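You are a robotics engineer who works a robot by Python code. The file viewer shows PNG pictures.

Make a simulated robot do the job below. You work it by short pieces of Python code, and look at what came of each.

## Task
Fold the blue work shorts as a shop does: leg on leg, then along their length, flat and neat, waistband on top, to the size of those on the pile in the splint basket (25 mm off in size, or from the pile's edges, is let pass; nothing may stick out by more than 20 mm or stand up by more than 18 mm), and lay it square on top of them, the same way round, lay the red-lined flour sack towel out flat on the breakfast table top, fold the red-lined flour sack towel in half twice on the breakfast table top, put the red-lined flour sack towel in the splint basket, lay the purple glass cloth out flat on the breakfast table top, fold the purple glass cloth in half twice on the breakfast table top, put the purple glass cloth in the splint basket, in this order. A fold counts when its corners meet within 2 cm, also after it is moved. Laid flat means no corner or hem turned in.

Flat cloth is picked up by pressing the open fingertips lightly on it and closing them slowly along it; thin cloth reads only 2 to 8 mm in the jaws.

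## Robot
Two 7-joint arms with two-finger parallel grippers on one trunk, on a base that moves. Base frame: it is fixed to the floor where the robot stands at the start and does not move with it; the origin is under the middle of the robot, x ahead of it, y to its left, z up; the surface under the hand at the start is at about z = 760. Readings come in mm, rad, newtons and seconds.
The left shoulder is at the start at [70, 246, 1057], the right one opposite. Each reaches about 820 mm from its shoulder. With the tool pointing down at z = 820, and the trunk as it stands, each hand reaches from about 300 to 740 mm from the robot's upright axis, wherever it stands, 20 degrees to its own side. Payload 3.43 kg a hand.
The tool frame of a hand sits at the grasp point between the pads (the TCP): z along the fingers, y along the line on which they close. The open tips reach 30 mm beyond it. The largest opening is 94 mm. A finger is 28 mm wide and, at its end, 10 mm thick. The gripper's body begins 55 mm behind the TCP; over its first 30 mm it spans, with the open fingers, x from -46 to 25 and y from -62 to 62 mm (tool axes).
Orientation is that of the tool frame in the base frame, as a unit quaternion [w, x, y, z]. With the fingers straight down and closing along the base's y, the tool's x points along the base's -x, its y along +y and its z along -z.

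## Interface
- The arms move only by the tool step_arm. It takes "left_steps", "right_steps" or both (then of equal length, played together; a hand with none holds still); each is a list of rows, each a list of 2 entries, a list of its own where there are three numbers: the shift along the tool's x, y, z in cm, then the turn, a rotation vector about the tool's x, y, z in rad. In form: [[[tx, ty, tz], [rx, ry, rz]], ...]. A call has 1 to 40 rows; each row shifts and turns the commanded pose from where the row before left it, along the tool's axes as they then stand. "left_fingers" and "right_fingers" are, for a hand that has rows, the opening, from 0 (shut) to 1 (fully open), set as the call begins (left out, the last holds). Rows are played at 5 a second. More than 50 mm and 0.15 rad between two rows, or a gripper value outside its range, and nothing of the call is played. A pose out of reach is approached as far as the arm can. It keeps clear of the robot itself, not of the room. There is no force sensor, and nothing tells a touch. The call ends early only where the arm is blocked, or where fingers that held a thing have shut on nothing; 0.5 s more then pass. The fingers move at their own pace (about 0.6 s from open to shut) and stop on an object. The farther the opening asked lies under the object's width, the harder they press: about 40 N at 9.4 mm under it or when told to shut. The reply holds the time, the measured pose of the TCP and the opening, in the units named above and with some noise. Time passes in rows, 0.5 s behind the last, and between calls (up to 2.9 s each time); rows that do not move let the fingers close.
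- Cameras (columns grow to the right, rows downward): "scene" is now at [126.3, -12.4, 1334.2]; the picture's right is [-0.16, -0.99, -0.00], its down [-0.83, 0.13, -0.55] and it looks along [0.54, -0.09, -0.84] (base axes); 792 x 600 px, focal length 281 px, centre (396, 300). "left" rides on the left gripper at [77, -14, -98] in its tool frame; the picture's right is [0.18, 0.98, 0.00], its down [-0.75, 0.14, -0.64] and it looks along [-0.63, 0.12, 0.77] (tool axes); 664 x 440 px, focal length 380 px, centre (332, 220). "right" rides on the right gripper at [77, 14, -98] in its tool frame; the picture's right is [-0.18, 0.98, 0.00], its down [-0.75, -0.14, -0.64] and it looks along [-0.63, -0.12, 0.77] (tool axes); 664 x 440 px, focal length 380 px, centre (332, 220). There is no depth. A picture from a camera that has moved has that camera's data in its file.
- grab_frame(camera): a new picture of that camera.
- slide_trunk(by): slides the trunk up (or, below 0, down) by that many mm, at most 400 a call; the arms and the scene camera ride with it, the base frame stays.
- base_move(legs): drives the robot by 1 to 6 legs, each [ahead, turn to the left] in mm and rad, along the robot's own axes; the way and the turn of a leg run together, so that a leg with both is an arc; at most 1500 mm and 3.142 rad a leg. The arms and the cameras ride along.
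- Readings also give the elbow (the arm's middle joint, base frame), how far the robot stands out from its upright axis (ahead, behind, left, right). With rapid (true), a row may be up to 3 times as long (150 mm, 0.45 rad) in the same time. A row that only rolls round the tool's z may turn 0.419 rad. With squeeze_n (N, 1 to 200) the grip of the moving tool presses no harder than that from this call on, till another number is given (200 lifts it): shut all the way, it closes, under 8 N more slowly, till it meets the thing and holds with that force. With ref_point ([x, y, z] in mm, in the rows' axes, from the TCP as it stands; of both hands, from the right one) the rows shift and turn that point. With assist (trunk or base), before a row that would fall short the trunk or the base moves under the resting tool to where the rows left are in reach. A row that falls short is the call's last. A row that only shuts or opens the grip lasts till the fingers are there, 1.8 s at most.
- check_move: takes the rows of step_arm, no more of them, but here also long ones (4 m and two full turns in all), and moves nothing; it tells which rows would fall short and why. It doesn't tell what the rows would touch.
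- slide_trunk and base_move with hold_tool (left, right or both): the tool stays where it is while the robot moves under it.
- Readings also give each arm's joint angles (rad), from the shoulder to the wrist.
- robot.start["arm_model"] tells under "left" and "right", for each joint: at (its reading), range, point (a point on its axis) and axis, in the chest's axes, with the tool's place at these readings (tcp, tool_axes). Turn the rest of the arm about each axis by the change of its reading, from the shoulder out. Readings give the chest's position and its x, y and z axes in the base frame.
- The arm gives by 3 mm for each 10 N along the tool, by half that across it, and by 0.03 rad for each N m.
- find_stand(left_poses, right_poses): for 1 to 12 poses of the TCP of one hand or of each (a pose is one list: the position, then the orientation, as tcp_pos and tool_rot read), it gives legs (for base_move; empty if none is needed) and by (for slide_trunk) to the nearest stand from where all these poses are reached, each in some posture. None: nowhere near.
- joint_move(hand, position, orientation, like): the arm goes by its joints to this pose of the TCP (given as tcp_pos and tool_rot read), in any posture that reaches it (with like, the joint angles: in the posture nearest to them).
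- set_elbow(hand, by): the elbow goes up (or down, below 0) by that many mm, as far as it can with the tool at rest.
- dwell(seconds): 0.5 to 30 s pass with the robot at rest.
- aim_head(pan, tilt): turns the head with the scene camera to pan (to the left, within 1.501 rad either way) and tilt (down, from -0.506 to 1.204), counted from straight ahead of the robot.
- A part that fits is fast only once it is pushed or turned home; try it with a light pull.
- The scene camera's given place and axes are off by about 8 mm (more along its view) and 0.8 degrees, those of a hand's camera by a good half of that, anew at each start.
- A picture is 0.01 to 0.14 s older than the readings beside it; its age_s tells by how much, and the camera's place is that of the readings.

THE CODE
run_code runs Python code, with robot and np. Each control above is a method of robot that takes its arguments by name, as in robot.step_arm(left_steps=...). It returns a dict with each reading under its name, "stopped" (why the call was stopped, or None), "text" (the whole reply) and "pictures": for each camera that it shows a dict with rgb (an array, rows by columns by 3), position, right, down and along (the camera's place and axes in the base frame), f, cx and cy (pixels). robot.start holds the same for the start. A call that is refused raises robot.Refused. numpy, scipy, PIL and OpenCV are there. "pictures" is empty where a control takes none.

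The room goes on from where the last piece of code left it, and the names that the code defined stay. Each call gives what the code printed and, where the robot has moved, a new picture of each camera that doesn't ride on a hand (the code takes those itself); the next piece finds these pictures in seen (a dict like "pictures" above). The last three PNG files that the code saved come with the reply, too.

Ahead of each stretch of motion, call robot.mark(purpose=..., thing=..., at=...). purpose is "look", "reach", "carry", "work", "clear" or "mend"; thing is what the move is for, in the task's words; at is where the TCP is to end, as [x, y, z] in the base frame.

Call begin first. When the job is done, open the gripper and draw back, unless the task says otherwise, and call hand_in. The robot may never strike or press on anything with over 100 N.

Request:
begin()

```text
The code runs in /workdir/runs/start0.
time: 0.0
left_tcp_pos: [416.7, -80.0, 1116.3]
left_tool_rot: [0.001, -0.001, 1.0, 0.0]
left_gripper_width: 93.8
left_joint angles: [2.342, 0.023, 1.388, 1.276, 1.663, 2.044, -2.608]
left_elbow: [282.0, 224.0, 1255.0]
right_tcp_pos: [351.6, -470.3, 1115.1]
right_tool_rot: [0.001, -0.001, 1.0, 0.0]
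right_gripper_width: 93.8
right_joint angles: [2.801, -0.311, -1.045, 1.794, 0.99, -1.745, -0.534]
right_elbow: [179.0, -182.0, 1319.0]
trunk travel left (down, up): [-637.0, 203.0]
robot x, y, heading: [0.3, 4.3, -0.002]
stands out: [470.0, 270.0, 310.0, 530.0]
chest position: [0.2, -0.1, 1056.4]
chest axes: [[1.0, 0.0, -0.0002], [0.0, 1.0, 0.0001], [0.0002, -0.0001, 1.0]]
head pan, tilt: [-0.161, 0.99]
at 0 s; pictures: scene
```

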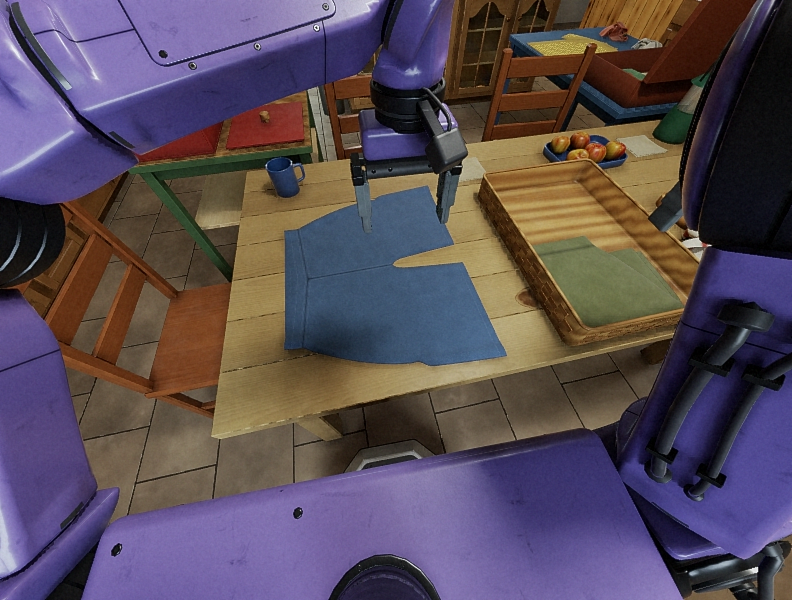

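```python
import numpy as np, cv2, os
from PIL import Image
print(robot.start.keys())
print(robot.start['arm_model'])
def save(p, name, scale=1):
    im = Image.fromarray(np.asarray(p['rgb']).astype(np.uint8))
    if scale!=1: im = im.resize((int(im.width*scale), int(im.height*scale)), Image.LANCZOS)
    im.save(name)
S0 = robot.start['pictures']['scene']
print({k:v for k,v in S0.items() if k!='rgb'})
r = robot.grab_frame(camera='left'); L0 = r['pictures']['left']
r = robot.grab_frame(camera='right'); R0 = r['pictures']['right']
print(r.keys()); print(r['text'])
save(L0,'L0.png',1.5); save(R0,'R0.png',1.5); save(S0,'S0.png',2)
print(os.getcwd())
```

```text
dict_keys(['stopped', 'text', 'time', 'left_tcp_pos', 'left_tool_rot', 'left_gripper_width', 'left_joint angles', 'left_elbow', 'right_tcp_pos', 'right_tool_rot', 'right_gripper_width', 'right_joint angles', 'right_elbow', 'trunk travel left (down, up)', 'robot x, y, heading', 'stands out', 'chest position', 'chest axes', 'head pan, tilt', 'pictures', 'arm_model'])
{'left': {'at': [2.34223, 0.02251, 1.38789, 1.27636, 1.6633, 2.04308, -2.607], 'range': [[-1.15192, 2.96706], [-0.40143, 2.56563], [-2.56563, 2.56563], [0.03491, 2.51327], [-2.86234, 2.86234], [-2.86234, 2.86234], [-3.00197, 3.00197]], 'point': [[69.8, 177.2, 0.1], [69.8, 246.4, 0.1], [132.1, 248.3, 60.6], [281.5, 223.7, 198.5], [337.5, 132.9, 229.1], [415.9, -79.6, 250.1], [416.0, -79.7, 195.1]], 'axis': [[0.0, -1.0, 0.0001], [-0.6973, 0.0001, 0.7168], [-0.7166, -0.0225, -0.6971], [0.6827, 0.1817, -0.7077], [-0.3444, 0.9343, -0.0923], [0.438, 0.7463, 0.5011], [-0.0028, 0.0004, 1.0]], 'slides': [False, False, False, False, False, False, False], 'tcp': [416.4, -79.7, 60.1], 'tool_axes': [[-1.0, -0.0023, -0.0028], [-0.0023, 1.0, -0.0004], [0.0028, -0.0004, -1.0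]]}, 'right': {'at': [2.8009, -0.31049, -1.04493, 1.79402, 0.98978, -1.74446, -0.53407], 'range': [[-1.15192, 2.96706], [-0.40143, 2.56563], [-2.56563, 2.56563], [0.03491, 2.51327], [-2.86234, 2.86234], [-2.86234, 2.86234], [-3.00197, 3.00197]], 'point': [[69.8, -177.0, 0.1], [69.8, -246.2, 0.1], [97.5, -219.6, 78.1], [178.6, -182.1, 262.4], [242.5, -271.9, 276.1], [351.0, -469.9, 249.0], [351.1, -470.0, 194.0]], 'axis': [[0.0, -1.0, 0.0001], [0.9426, 0.0, -0.3341], [0.3181, 0.3056, 0.8975], [0.764, 0.4779, -0.4335], [0.4771, -0.8707, -0.1192], [-0.4389, -0.7465, -0.5001], [0.0013, -0.0008, -1.0]], 'slides': [False, False, False, False, False, False, False], 'tcp': [351.3, -470.1, 59.0], 'tool_axes': [[-1.0, -0.0016, -0.0013], [-0.0016, 1.0, -0.0008], [0.0013, -0.0008, -1.0]]}}
{'position': array([ 126.3,  -12.4, 1334.2]), 'right': array([-1.594e-01, -9.872e-01, -1.000e-04]), 'down': array([-0.8252,  0.1333, -0.5489]), 'along': array([ 0.5419, -0.0875, -0.8359]), 'f': 280.9, 'cx': 396.0, 'cy': 300.0, 'age_s': 0.024}
dict_keys(['stopped', 'text', 'taken', 'pictures'])
taken
/workdir/runs/start0
at 0 s; pictures: L0.png, R0.png, S0.png
```

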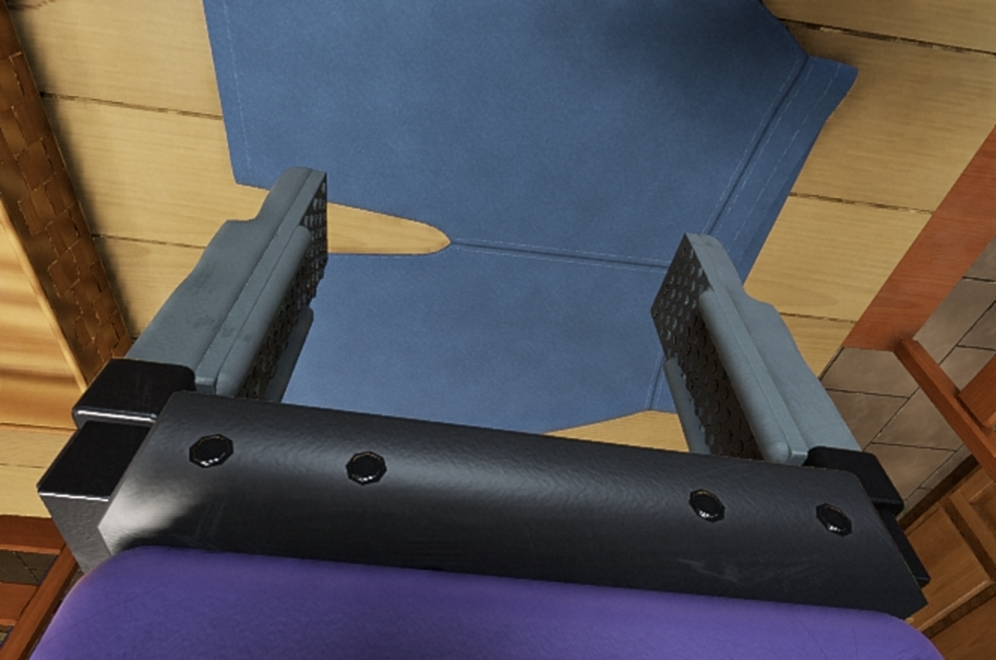

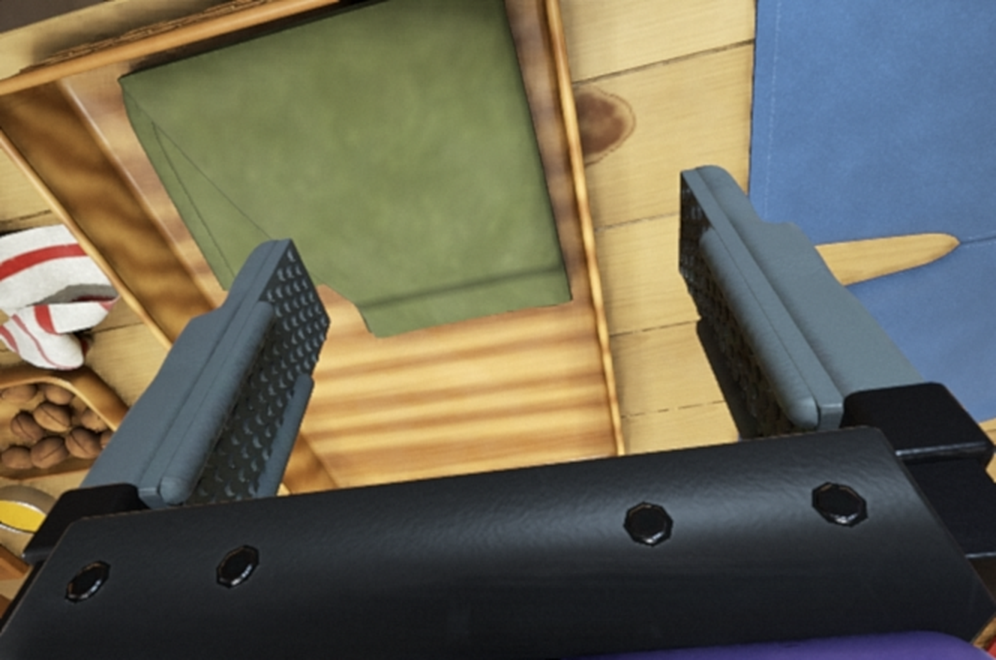

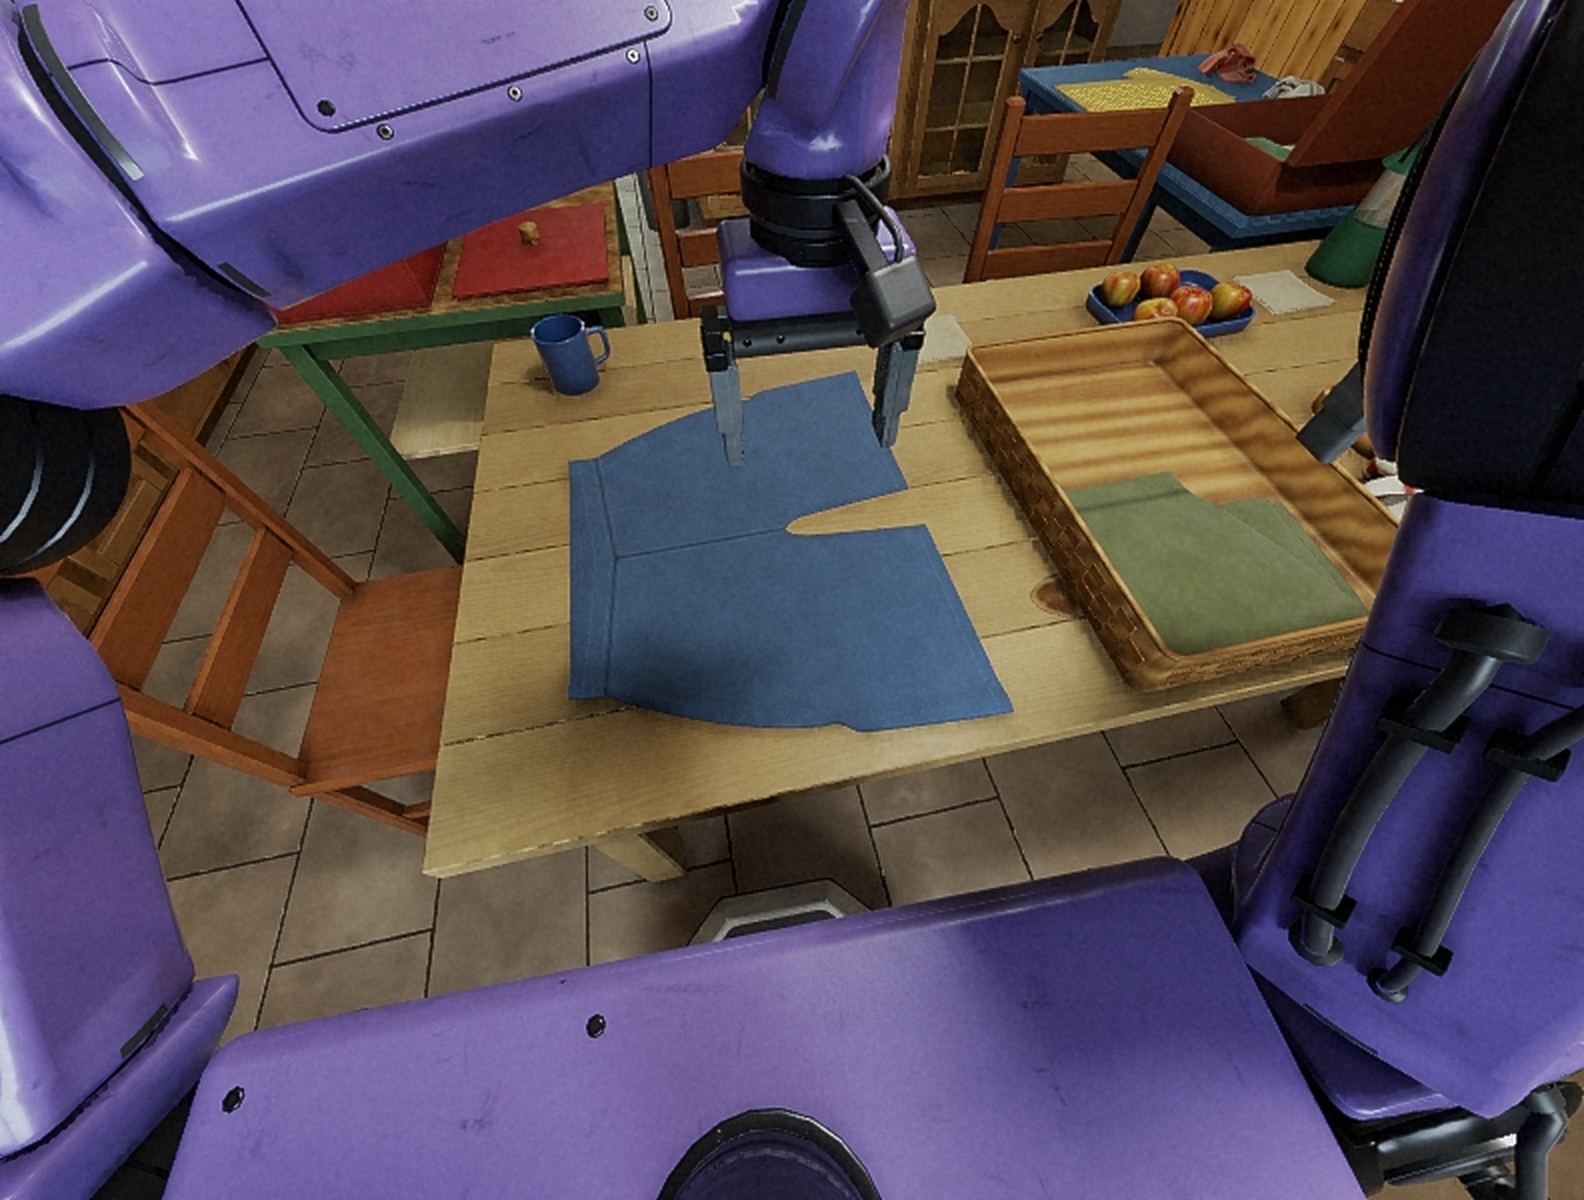

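```python
from scipy.spatial.transform import Rotation as Rot
def ray(p,u,v):
    d = np.array(p['along'])+np.array(p['right'])*(u-p['cx'])/p['f']+np.array(p['down'])*(v-p['cy'])/p['f']
    return d/np.linalg.norm(d)
def px2w(p,u,v,z=760):
    d=ray(p,u,v); o=np.array(p['position']); return o+d*(z-o[2])/d[2]
def w2px(p,X):
    X=np.asarray(X,float)-np.array(p['position'])
    zz=X@np.array(p['along'])
    return np.stack([p['cx']+p['f']*(X@np.array(p['right']))/zz, p['cy']+p['f']*(X@np.array(p['down']))/zz],-1), zz
def tri(obs):
    A=np.zeros((3,3));b=np.zeros(3)
    for p,u,v in obs:
        d=ray(p,u,v);M=np.eye(3)-np.outer(d,d);A+=M;b+=M@np.array(p['position'])
    X=np.linalg.solve(A,b)
    res=[np.linalg.norm(np.cross(X-np.array(p['position']),ray(p,u,v))) for p,u,v in obs]
    return X,res
def ortho(p,xr,yr,z=760,s=1.5,grid=50,name=None,gain=1.0):
    # image: up = +x, left = +y
    H=int((xr[1]-xr[0])*s);W=int((yr[1]-yr[0])*s)
    xs=xr[1]-(np.arange(H)+0.5)/s; ys=yr[1]-(np.arange(W)+0.5)/s
    X=np.stack(np.broadcast_arrays(xs[:,None],ys[None,:],np.full((1,1),float(z))),-1)
    uv,zz=w2px(p,X)
    uv[zz<=0]=-10
    im=cv2.remap(np.asarray(p['rgb']).astype(np.uint8),(uv[...,0]-0.5).astype(np.float32),(uv[...,1]-0.5).astype(np.float32),cv2.INTER_CUBIC)
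    im=np.clip(im.astype(float)*gain,0,255).astype(np.uint8)
    raw=im.copy()
    if grid:
        ov=im.copy()
        for x in range(int(np.ceil(xr[0]/grid))*grid,int(xr[1])+1,grid):
            r=int(round((xr[1]-x)*s)); cv2.line(ov,(0,r),(W,r),(255,255,255),1)
        for y in range(int(np.ceil(yr[0]/grid))*grid,int(yr[1])+1,grid):
            c=int(round((yr[1]-y)*s)); cv2.line(ov,(c,0),(c,H),(255,255,255),1)
        im=cv2.addWeighted(ov,0.3,im,0.7,0)
        for x in range(int(np.ceil(xr[0]/grid))*grid,int(xr[1])+1,grid):
            r=int(round((xr[1]-x)*s)); cv2.putText(im,str(x),(2,r-2),0,0.42,(255,255,0),1,cv2.LINE_AA)
        for y in range(int(np.ceil(yr[0]/grid))*grid,int(yr[1])+1,grid):
            c=int(round((yr[1]-y)*s)); cv2.putText(im,str(y),(c+2,12),0,0.42,(255,255,0),1,cv2.LINE_AA)
    if name: Image.fromarray(im).save(name)
    return raw
ortho(S0,(150,1100),(-1000,400),name='o1.png',s=1.1,gain=1.3)
ortho(L0,(200,800),(-400,300),name='o2.png',s=1.5)
ortho(R0,(150,800),(-1000,-100),name='o3.png',s=1.5)
```

```text
at 0 s; pictures: o1.png, o2.png, o3.png
```

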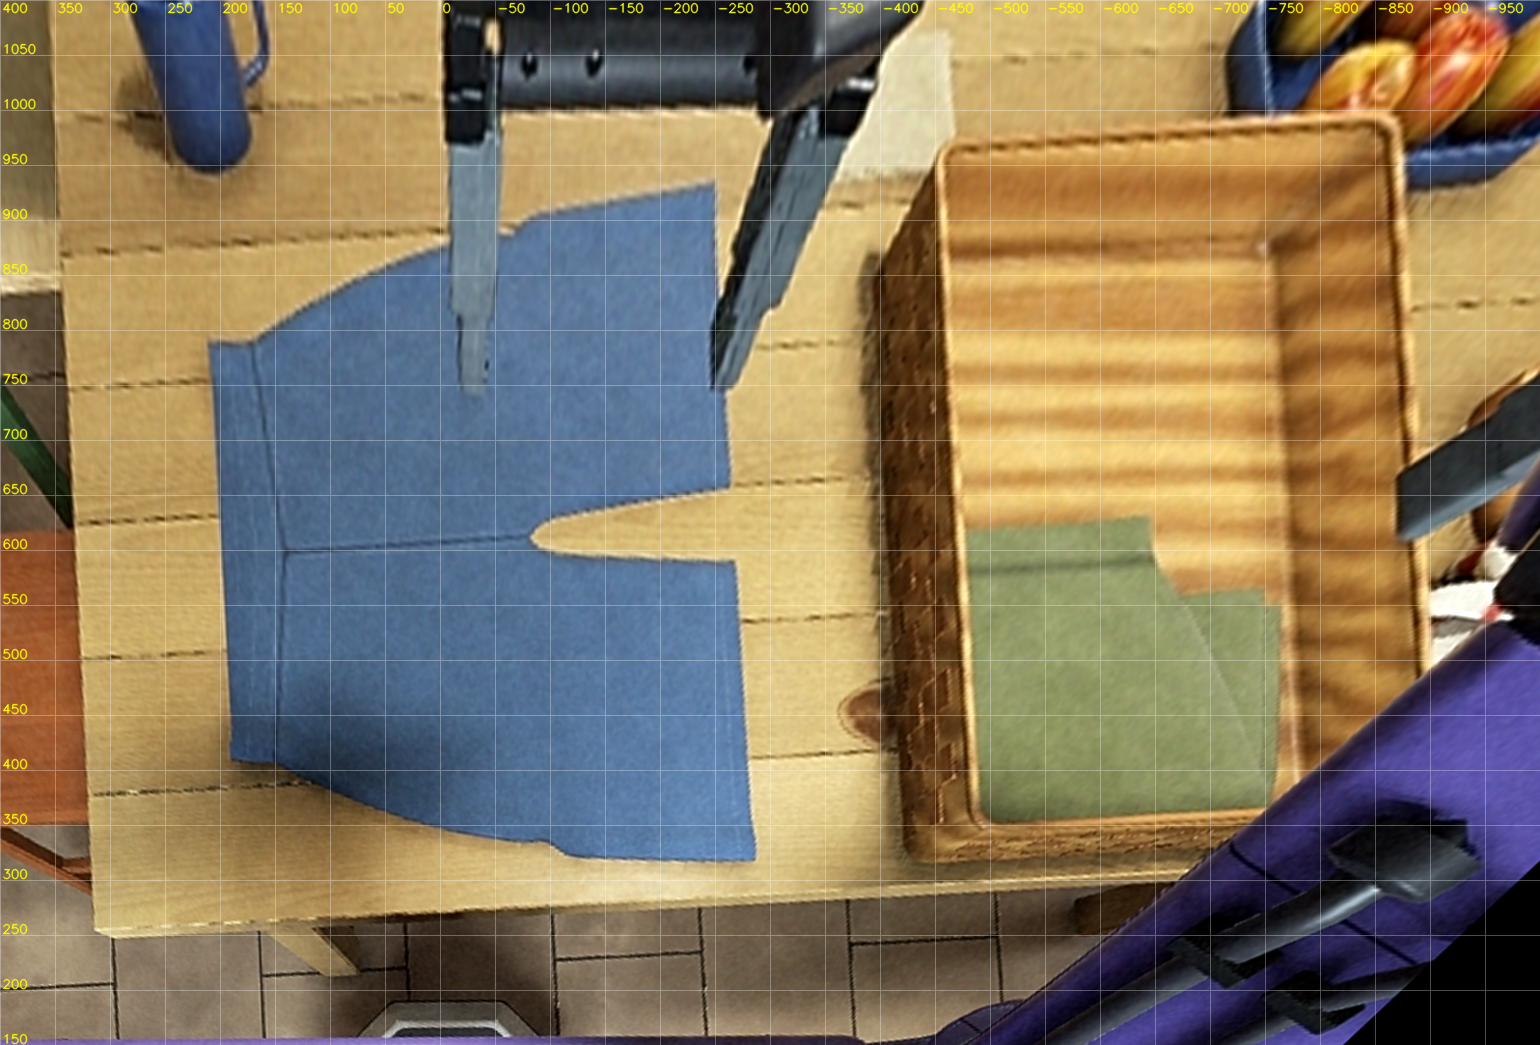

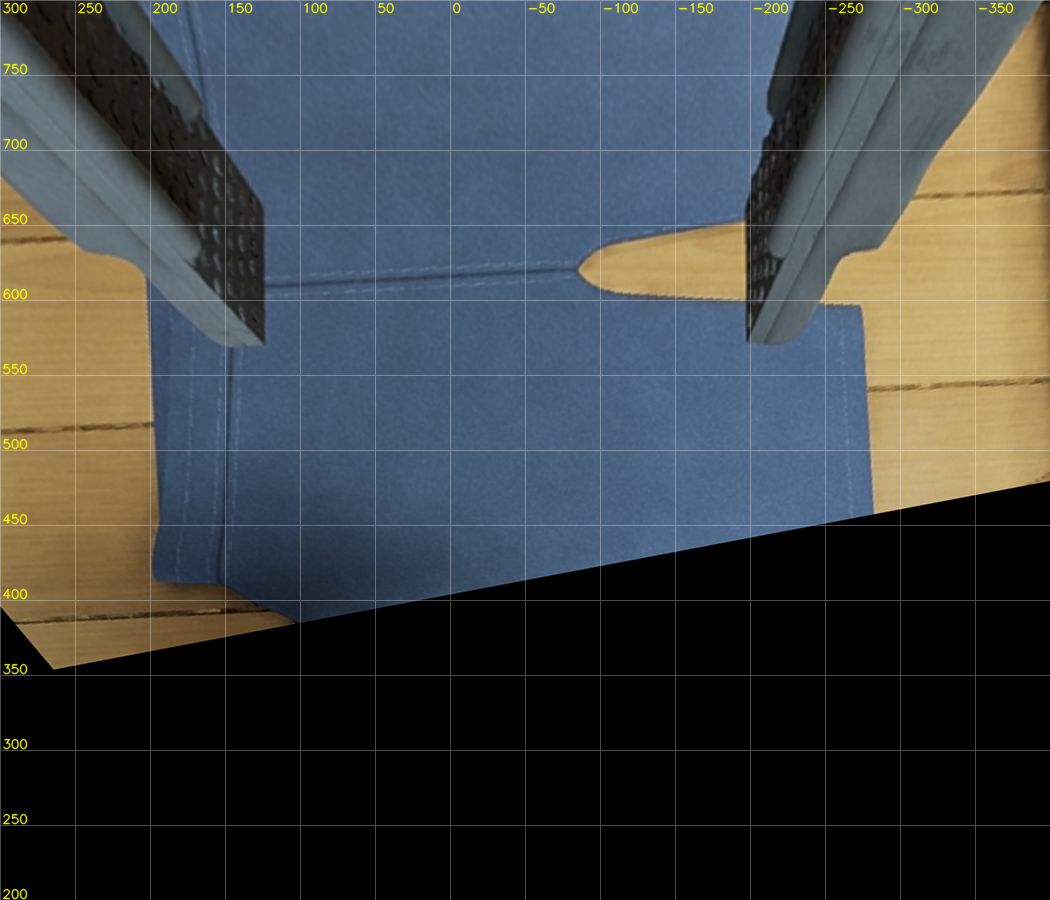

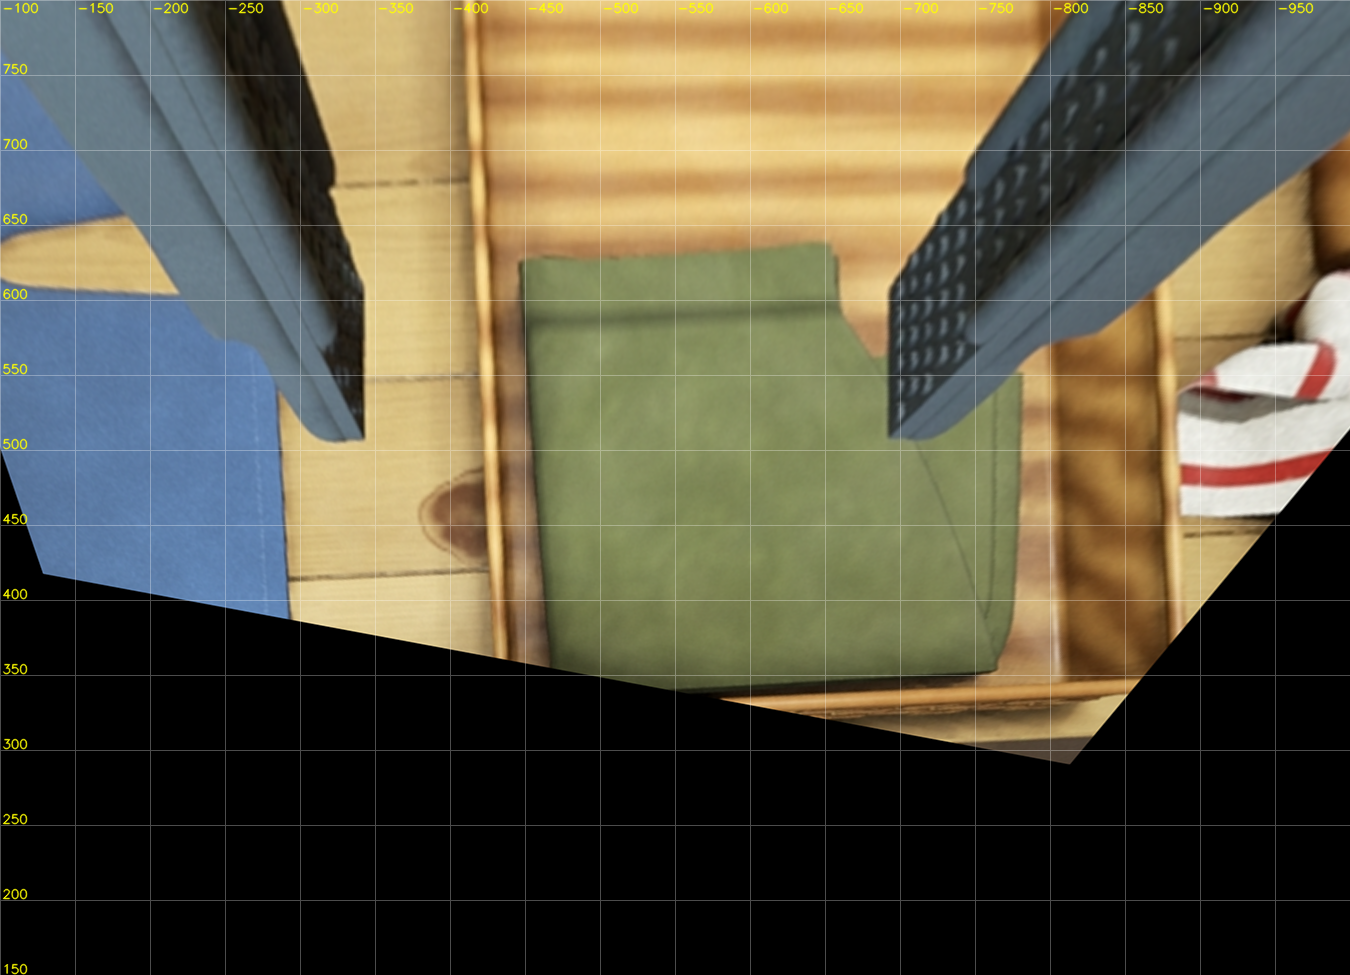

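```python
def crop(p,box,name,scale=4,gain=1.0):
    im=np.clip(np.asarray(p['rgb']).astype(float)*gain,0,255).astype(np.uint8)
    im=Image.fromarray(im).crop(box); im=im.resize((im.width*scale,im.height*scale),Image.BICUBIC)
    a=np.array(im)
    st=20 if scale>=4 else 50
    for u in range((box[0]//st+1)*st,box[2],st):
        c=(u-box[0])*scale; cv2.line(a,(c,0),(c,8),(255,255,0),1); cv2.putText(a,str(u),(c+2,20),0,0.4,(255,255,0),1,cv2.LINE_AA)
    for v in range((box[1]//st+1)*st,box[3],st):
        c=(v-box[1])*scale; cv2.line(a,(0,c),(8,c),(255,255,0),1); cv2.putText(a,str(v),(10,c+4),0,0.4,(255,255,0),1,cv2.LINE_AA)
    Image.fromarray(a).save(name)
crop(S0,(460,140,730,380),'c1.png',5,1.3)
crop(R0,(0,0,440,300),'c2.png',3)
crop(S0,(200,330,500,490),'c3.png',5,1.8)
def Rdown(yaw=0.0):
    # tool down; yaw about base z from the start attitude (tool x = -X, y = +Y)
    return Rot.from_euler('z',yaw)*Rot.from_matrix(np.diag([-1.,1,-1]))
def q_of(R): 
    q=R.as_quat(); return [float(q[3]),float(q[0]),float(q[1]),float(q[2])]
def R_of(q): return Rot.from_quat([q[1],q[2],q[3],q[0]])
for xx in (780,850,915,1000):
  for yl,yr in ((-np.pi/2,np.pi/2),(np.pi/2,-np.pi/2)):
    try:
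        r=robot.find_stand(left_poses=[[xx-140,185,790]+q_of(Rdown(yl))],right_poses=[[xx,-235,790]+q_of(Rdown(yr))])
        print(xx,yl,r['text'])
    except Exception as e: print('ERR',e)
```

```text
780 -1.5707963267948966 legs: [[0.0, -0.464], [167.7, 0.0], [0.0, 0.726]]
by: -100.0
780 1.5707963267948966 legs: [[0.0, -0.464], [167.7, 0.0], [0.0, 0.726]]
by: -100.0
850 -1.5707963267948966 legs: [[0.0, -0.464], [335.4, 0.0], [0.0, 0.464]]
by: 0.0
850 1.5707963267948966 legs: [[0.0, -0.464], [335.4, 0.0], [0.0, 0.464]]
by: 0.0
915 -1.5707963267948966 legs: [[0.0, -0.464], [335.4, 0.0], [0.0, 0.464]]
by: 0.0
915 1.5707963267948966 legs: [[0.0, -0.464], [335.4, 0.0], [0.0, 0.464]]
by: 0.0
1000 -1.5707963267948966 legs: None
by: None
1000 1.5707963267948966 legs: None
by: None
at 0 s; pictures: scene, c1.png, c2.png, c3.png
```

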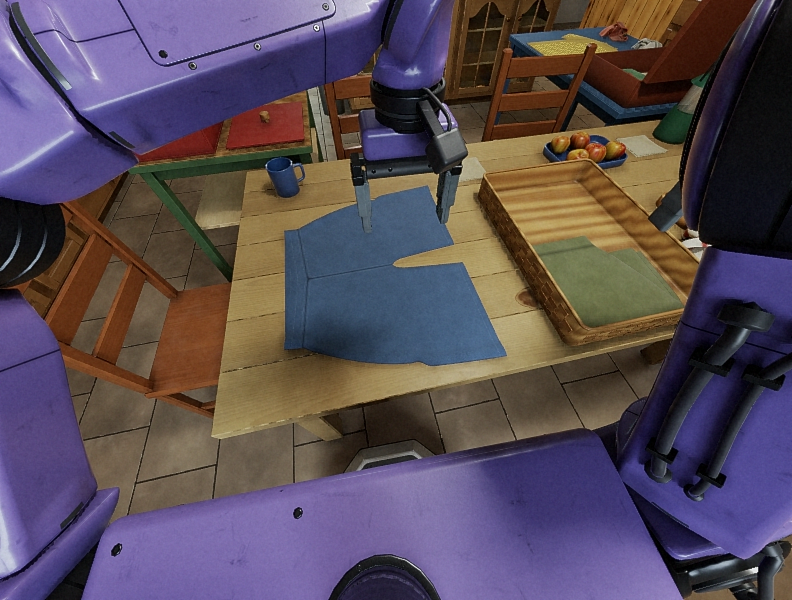

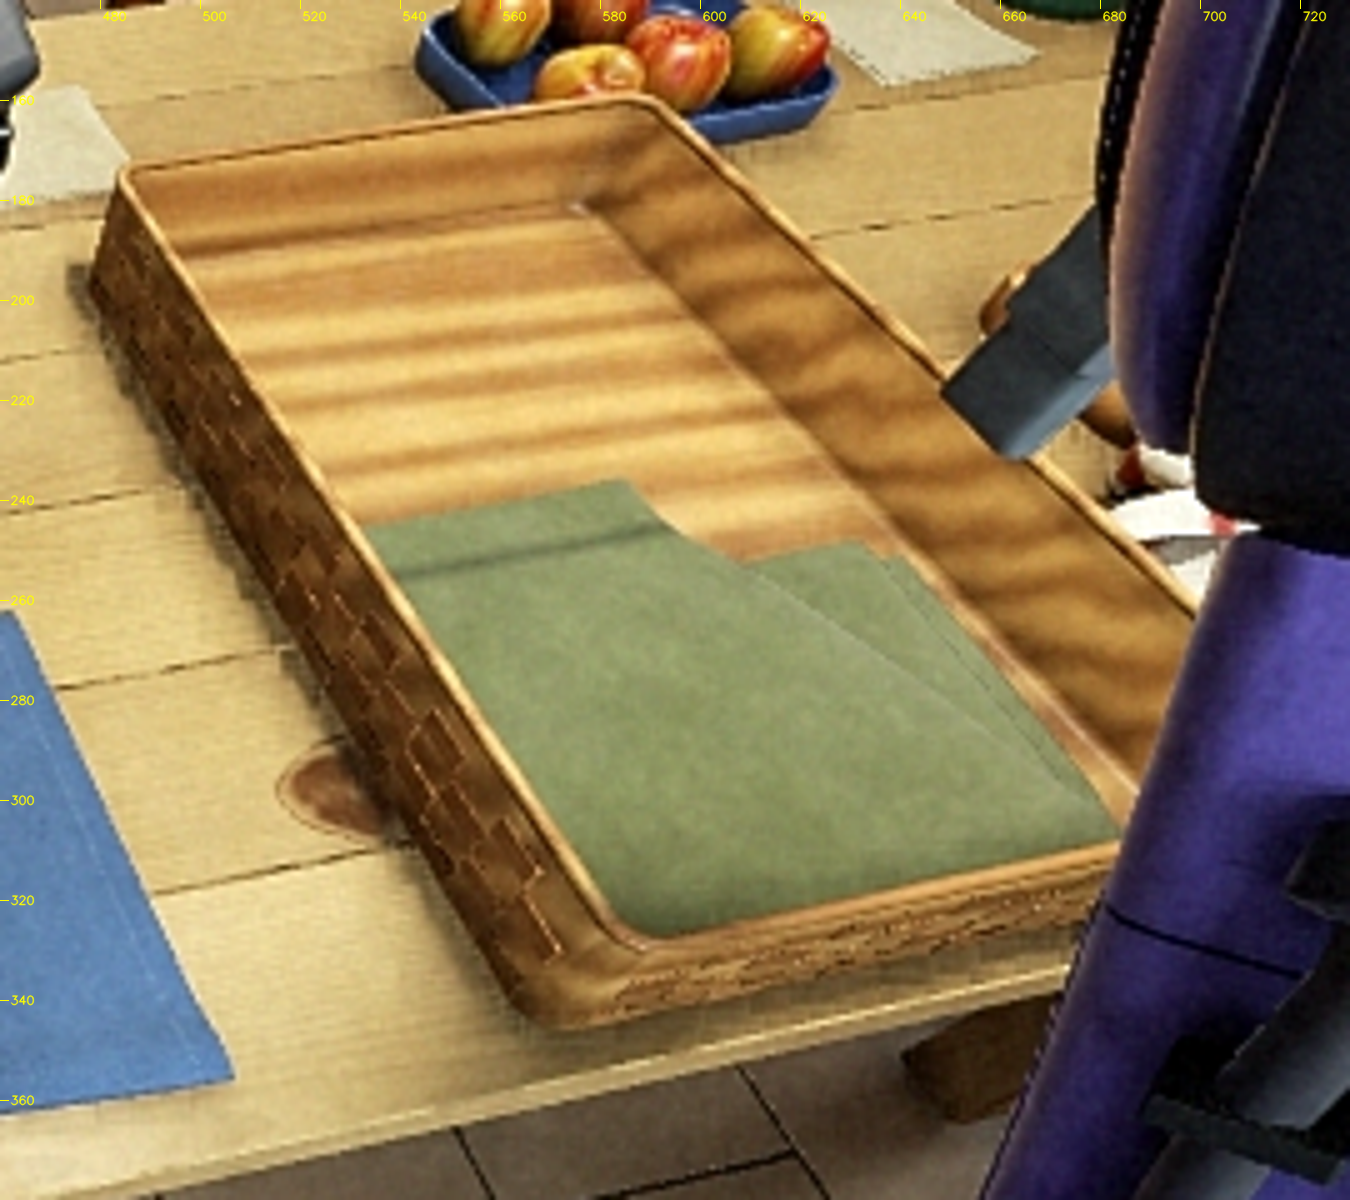

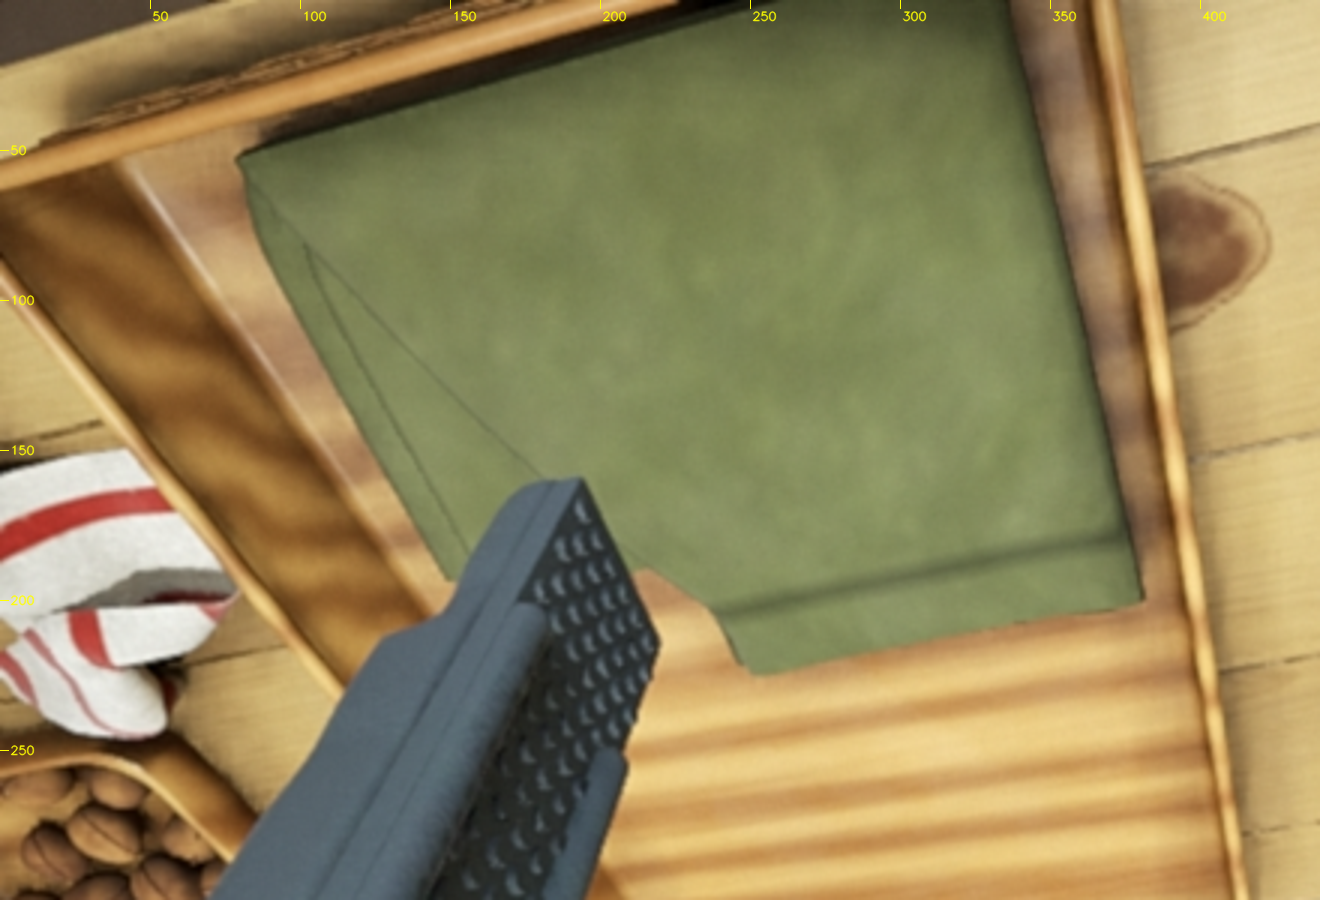

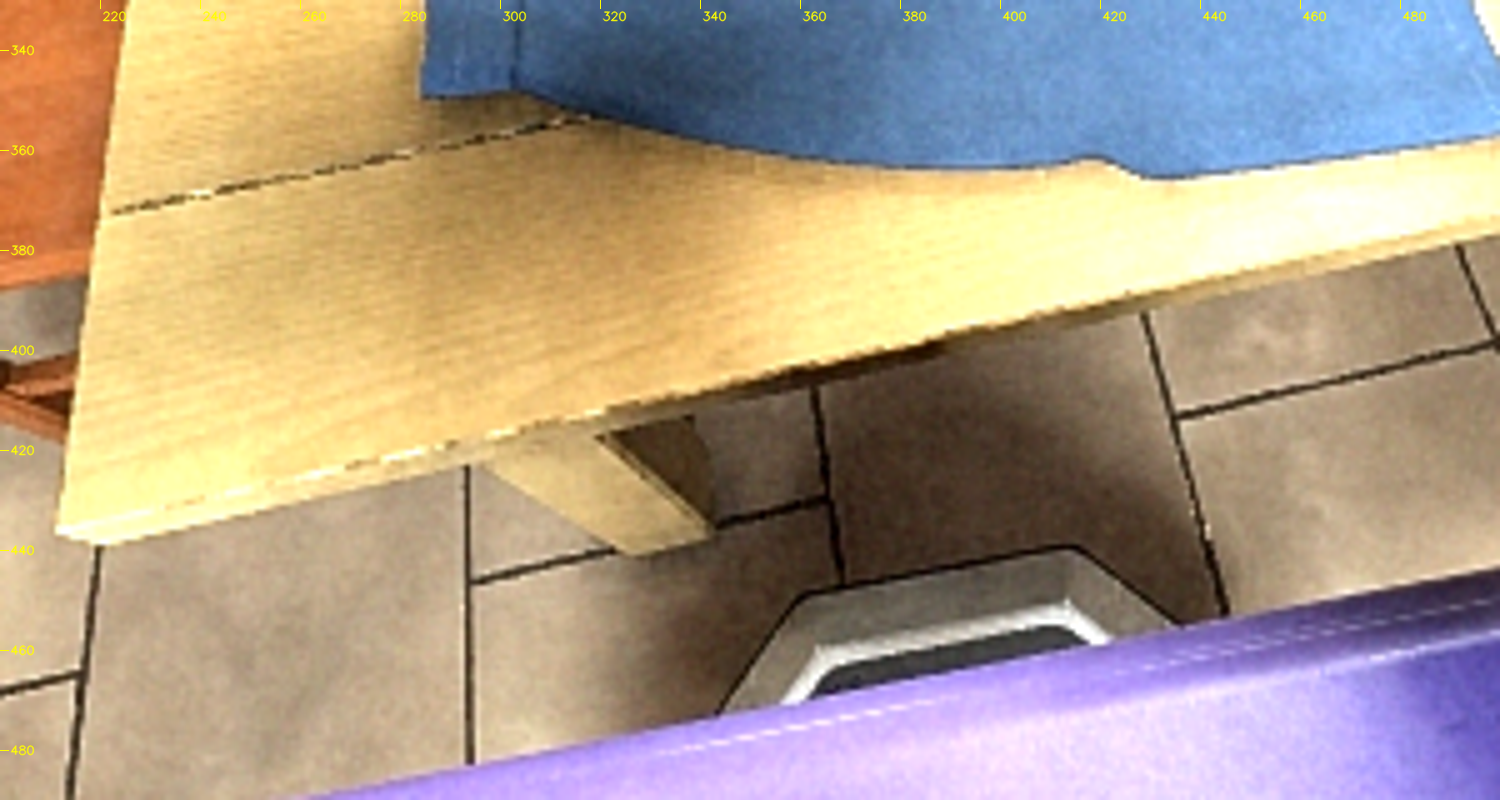

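```python
def stand(lp=None,rp=None):
    kw={}
    if lp: kw['left_poses']=lp
    if rp: kw['right_poses']=rp
    r=robot.find_stand(**kw)
    if r.get('legs') is None: return None
    x,y,h=0.3,4.3,-0.002
    for a,t in r['legs']:
        x+=a*np.cos(h+t/2);y+=a*np.sin(h+t/2);h+=t
    return (round(x),round(y),round(h,2),r['by'])
qd=q_of(Rdown(0))
for xx in (750,800,850,900,950,1000,1050,1100,1200,1400):
    print(xx,'fwd',stand([[xx,246,790]+qd],[[xx,-246,790]+qd]),'| fwd, y+200',stand([[xx,446,790]+qd],[[xx,-46,790]+qd]),'| back',stand([[-xx,-246,790]+q_of(Rdown(np.pi))],[[-xx,246,790]+q_of(Rdown(np.pi))]))
```

```text
750 fwd (225, -146, -0.0, 0.0) | fwd, y+200 (300, -146, -0.0, 100.0) | back (-525, 5, 1.57, -100.0)
800 fwd (300, -146, -0.0, 0.0) | fwd, y+200 (300, -146, -0.0, 100.0) | back None
850 fwd (300, -146, -0.0, -100.0) | fwd, y+200 None | back None
900 fwd (300, -146, -0.0, 0.0) | fwd, y+200 None | back None
950 fwd None | fwd, y+200 None | back None
1000 fwd None | fwd, y+200 None | back None
1050 fwd None | fwd, y+200 None | back None
1100 fwd None | fwd, y+200 None | back None
1200 fwd None | fwd, y+200 None | back None
1400 fwd None | fwd, y+200 None | back None
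at 0 s; pictures: scene
```

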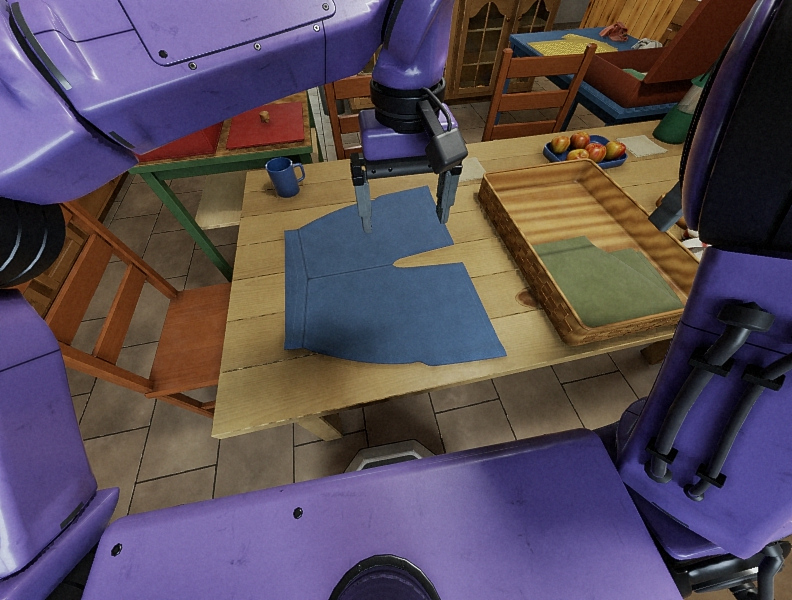

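```python
crop(S0,(270,170,520,380),'c1.png',6,1.3)
crop(L0,(120,0,600,300),'c2.png',3,1.2)
crop(R0,(364,0,664,300),'c3.png',4,1.0)
for o in ([(S0,585,236),(R0,248,224)],[(S0,641,252),(R0,149,193)],[(S0,607,252.5),(R0,215,190)],[(S0,592,244),(R0,236,203)]):
    print(tri(o))
print('crotch',tri([(S0,392.5,264.5),(L0,301,161.5),(R0,639,162)]))
print('crotch',tri([(S0,392.5,264.5),(L0,301,161.5)]),tri([(R0,639,162),(L0,301,161.5)]),tri([(R0,639,162),(S0,392.5,264.5)]))
```

```text
(array([ 647.57796751, -665.78335988,  740.89672759]), [np.float64(1.230477887072836), np.float64(1.2304778870727746)])
(array([ 568.30589558, -802.51248499,  730.35895276]), [np.float64(0.413239229806884), np.float64(0.4132392298069762)])
(array([ 575.95653547, -694.31865932,  739.0600725 ]), [np.float64(0.14177903519316382), np.float64(0.14177903519344154)])
(array([ 612.988796  , -673.61311328,  734.54050685]), [np.float64(3.6060541753590836), np.float64(3.606054175358897)])
crotch (array([627.26879497, -83.52421445, 748.66406998]), [np.float64(4.484667282483583), np.float64(0.9543455010902898), np.float64(5.018524684712974)])
crotch (array([637.59966865, -84.44540458, 730.12156647]), [np.float64(0.642094634495808), np.float64(0.6420946344957829)]) (array([626.97553927, -84.80233424, 753.02586096]), [np.float64(2.6260445596435753), np.float64(2.6260445596432067)]) (array([628.11134836, -82.85409234, 748.05622847]), [np.float64(4.720672265750455), np.float64(4.7206722657503155)])
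at 0 s; pictures: c1.png, c2.png, c3.png
```

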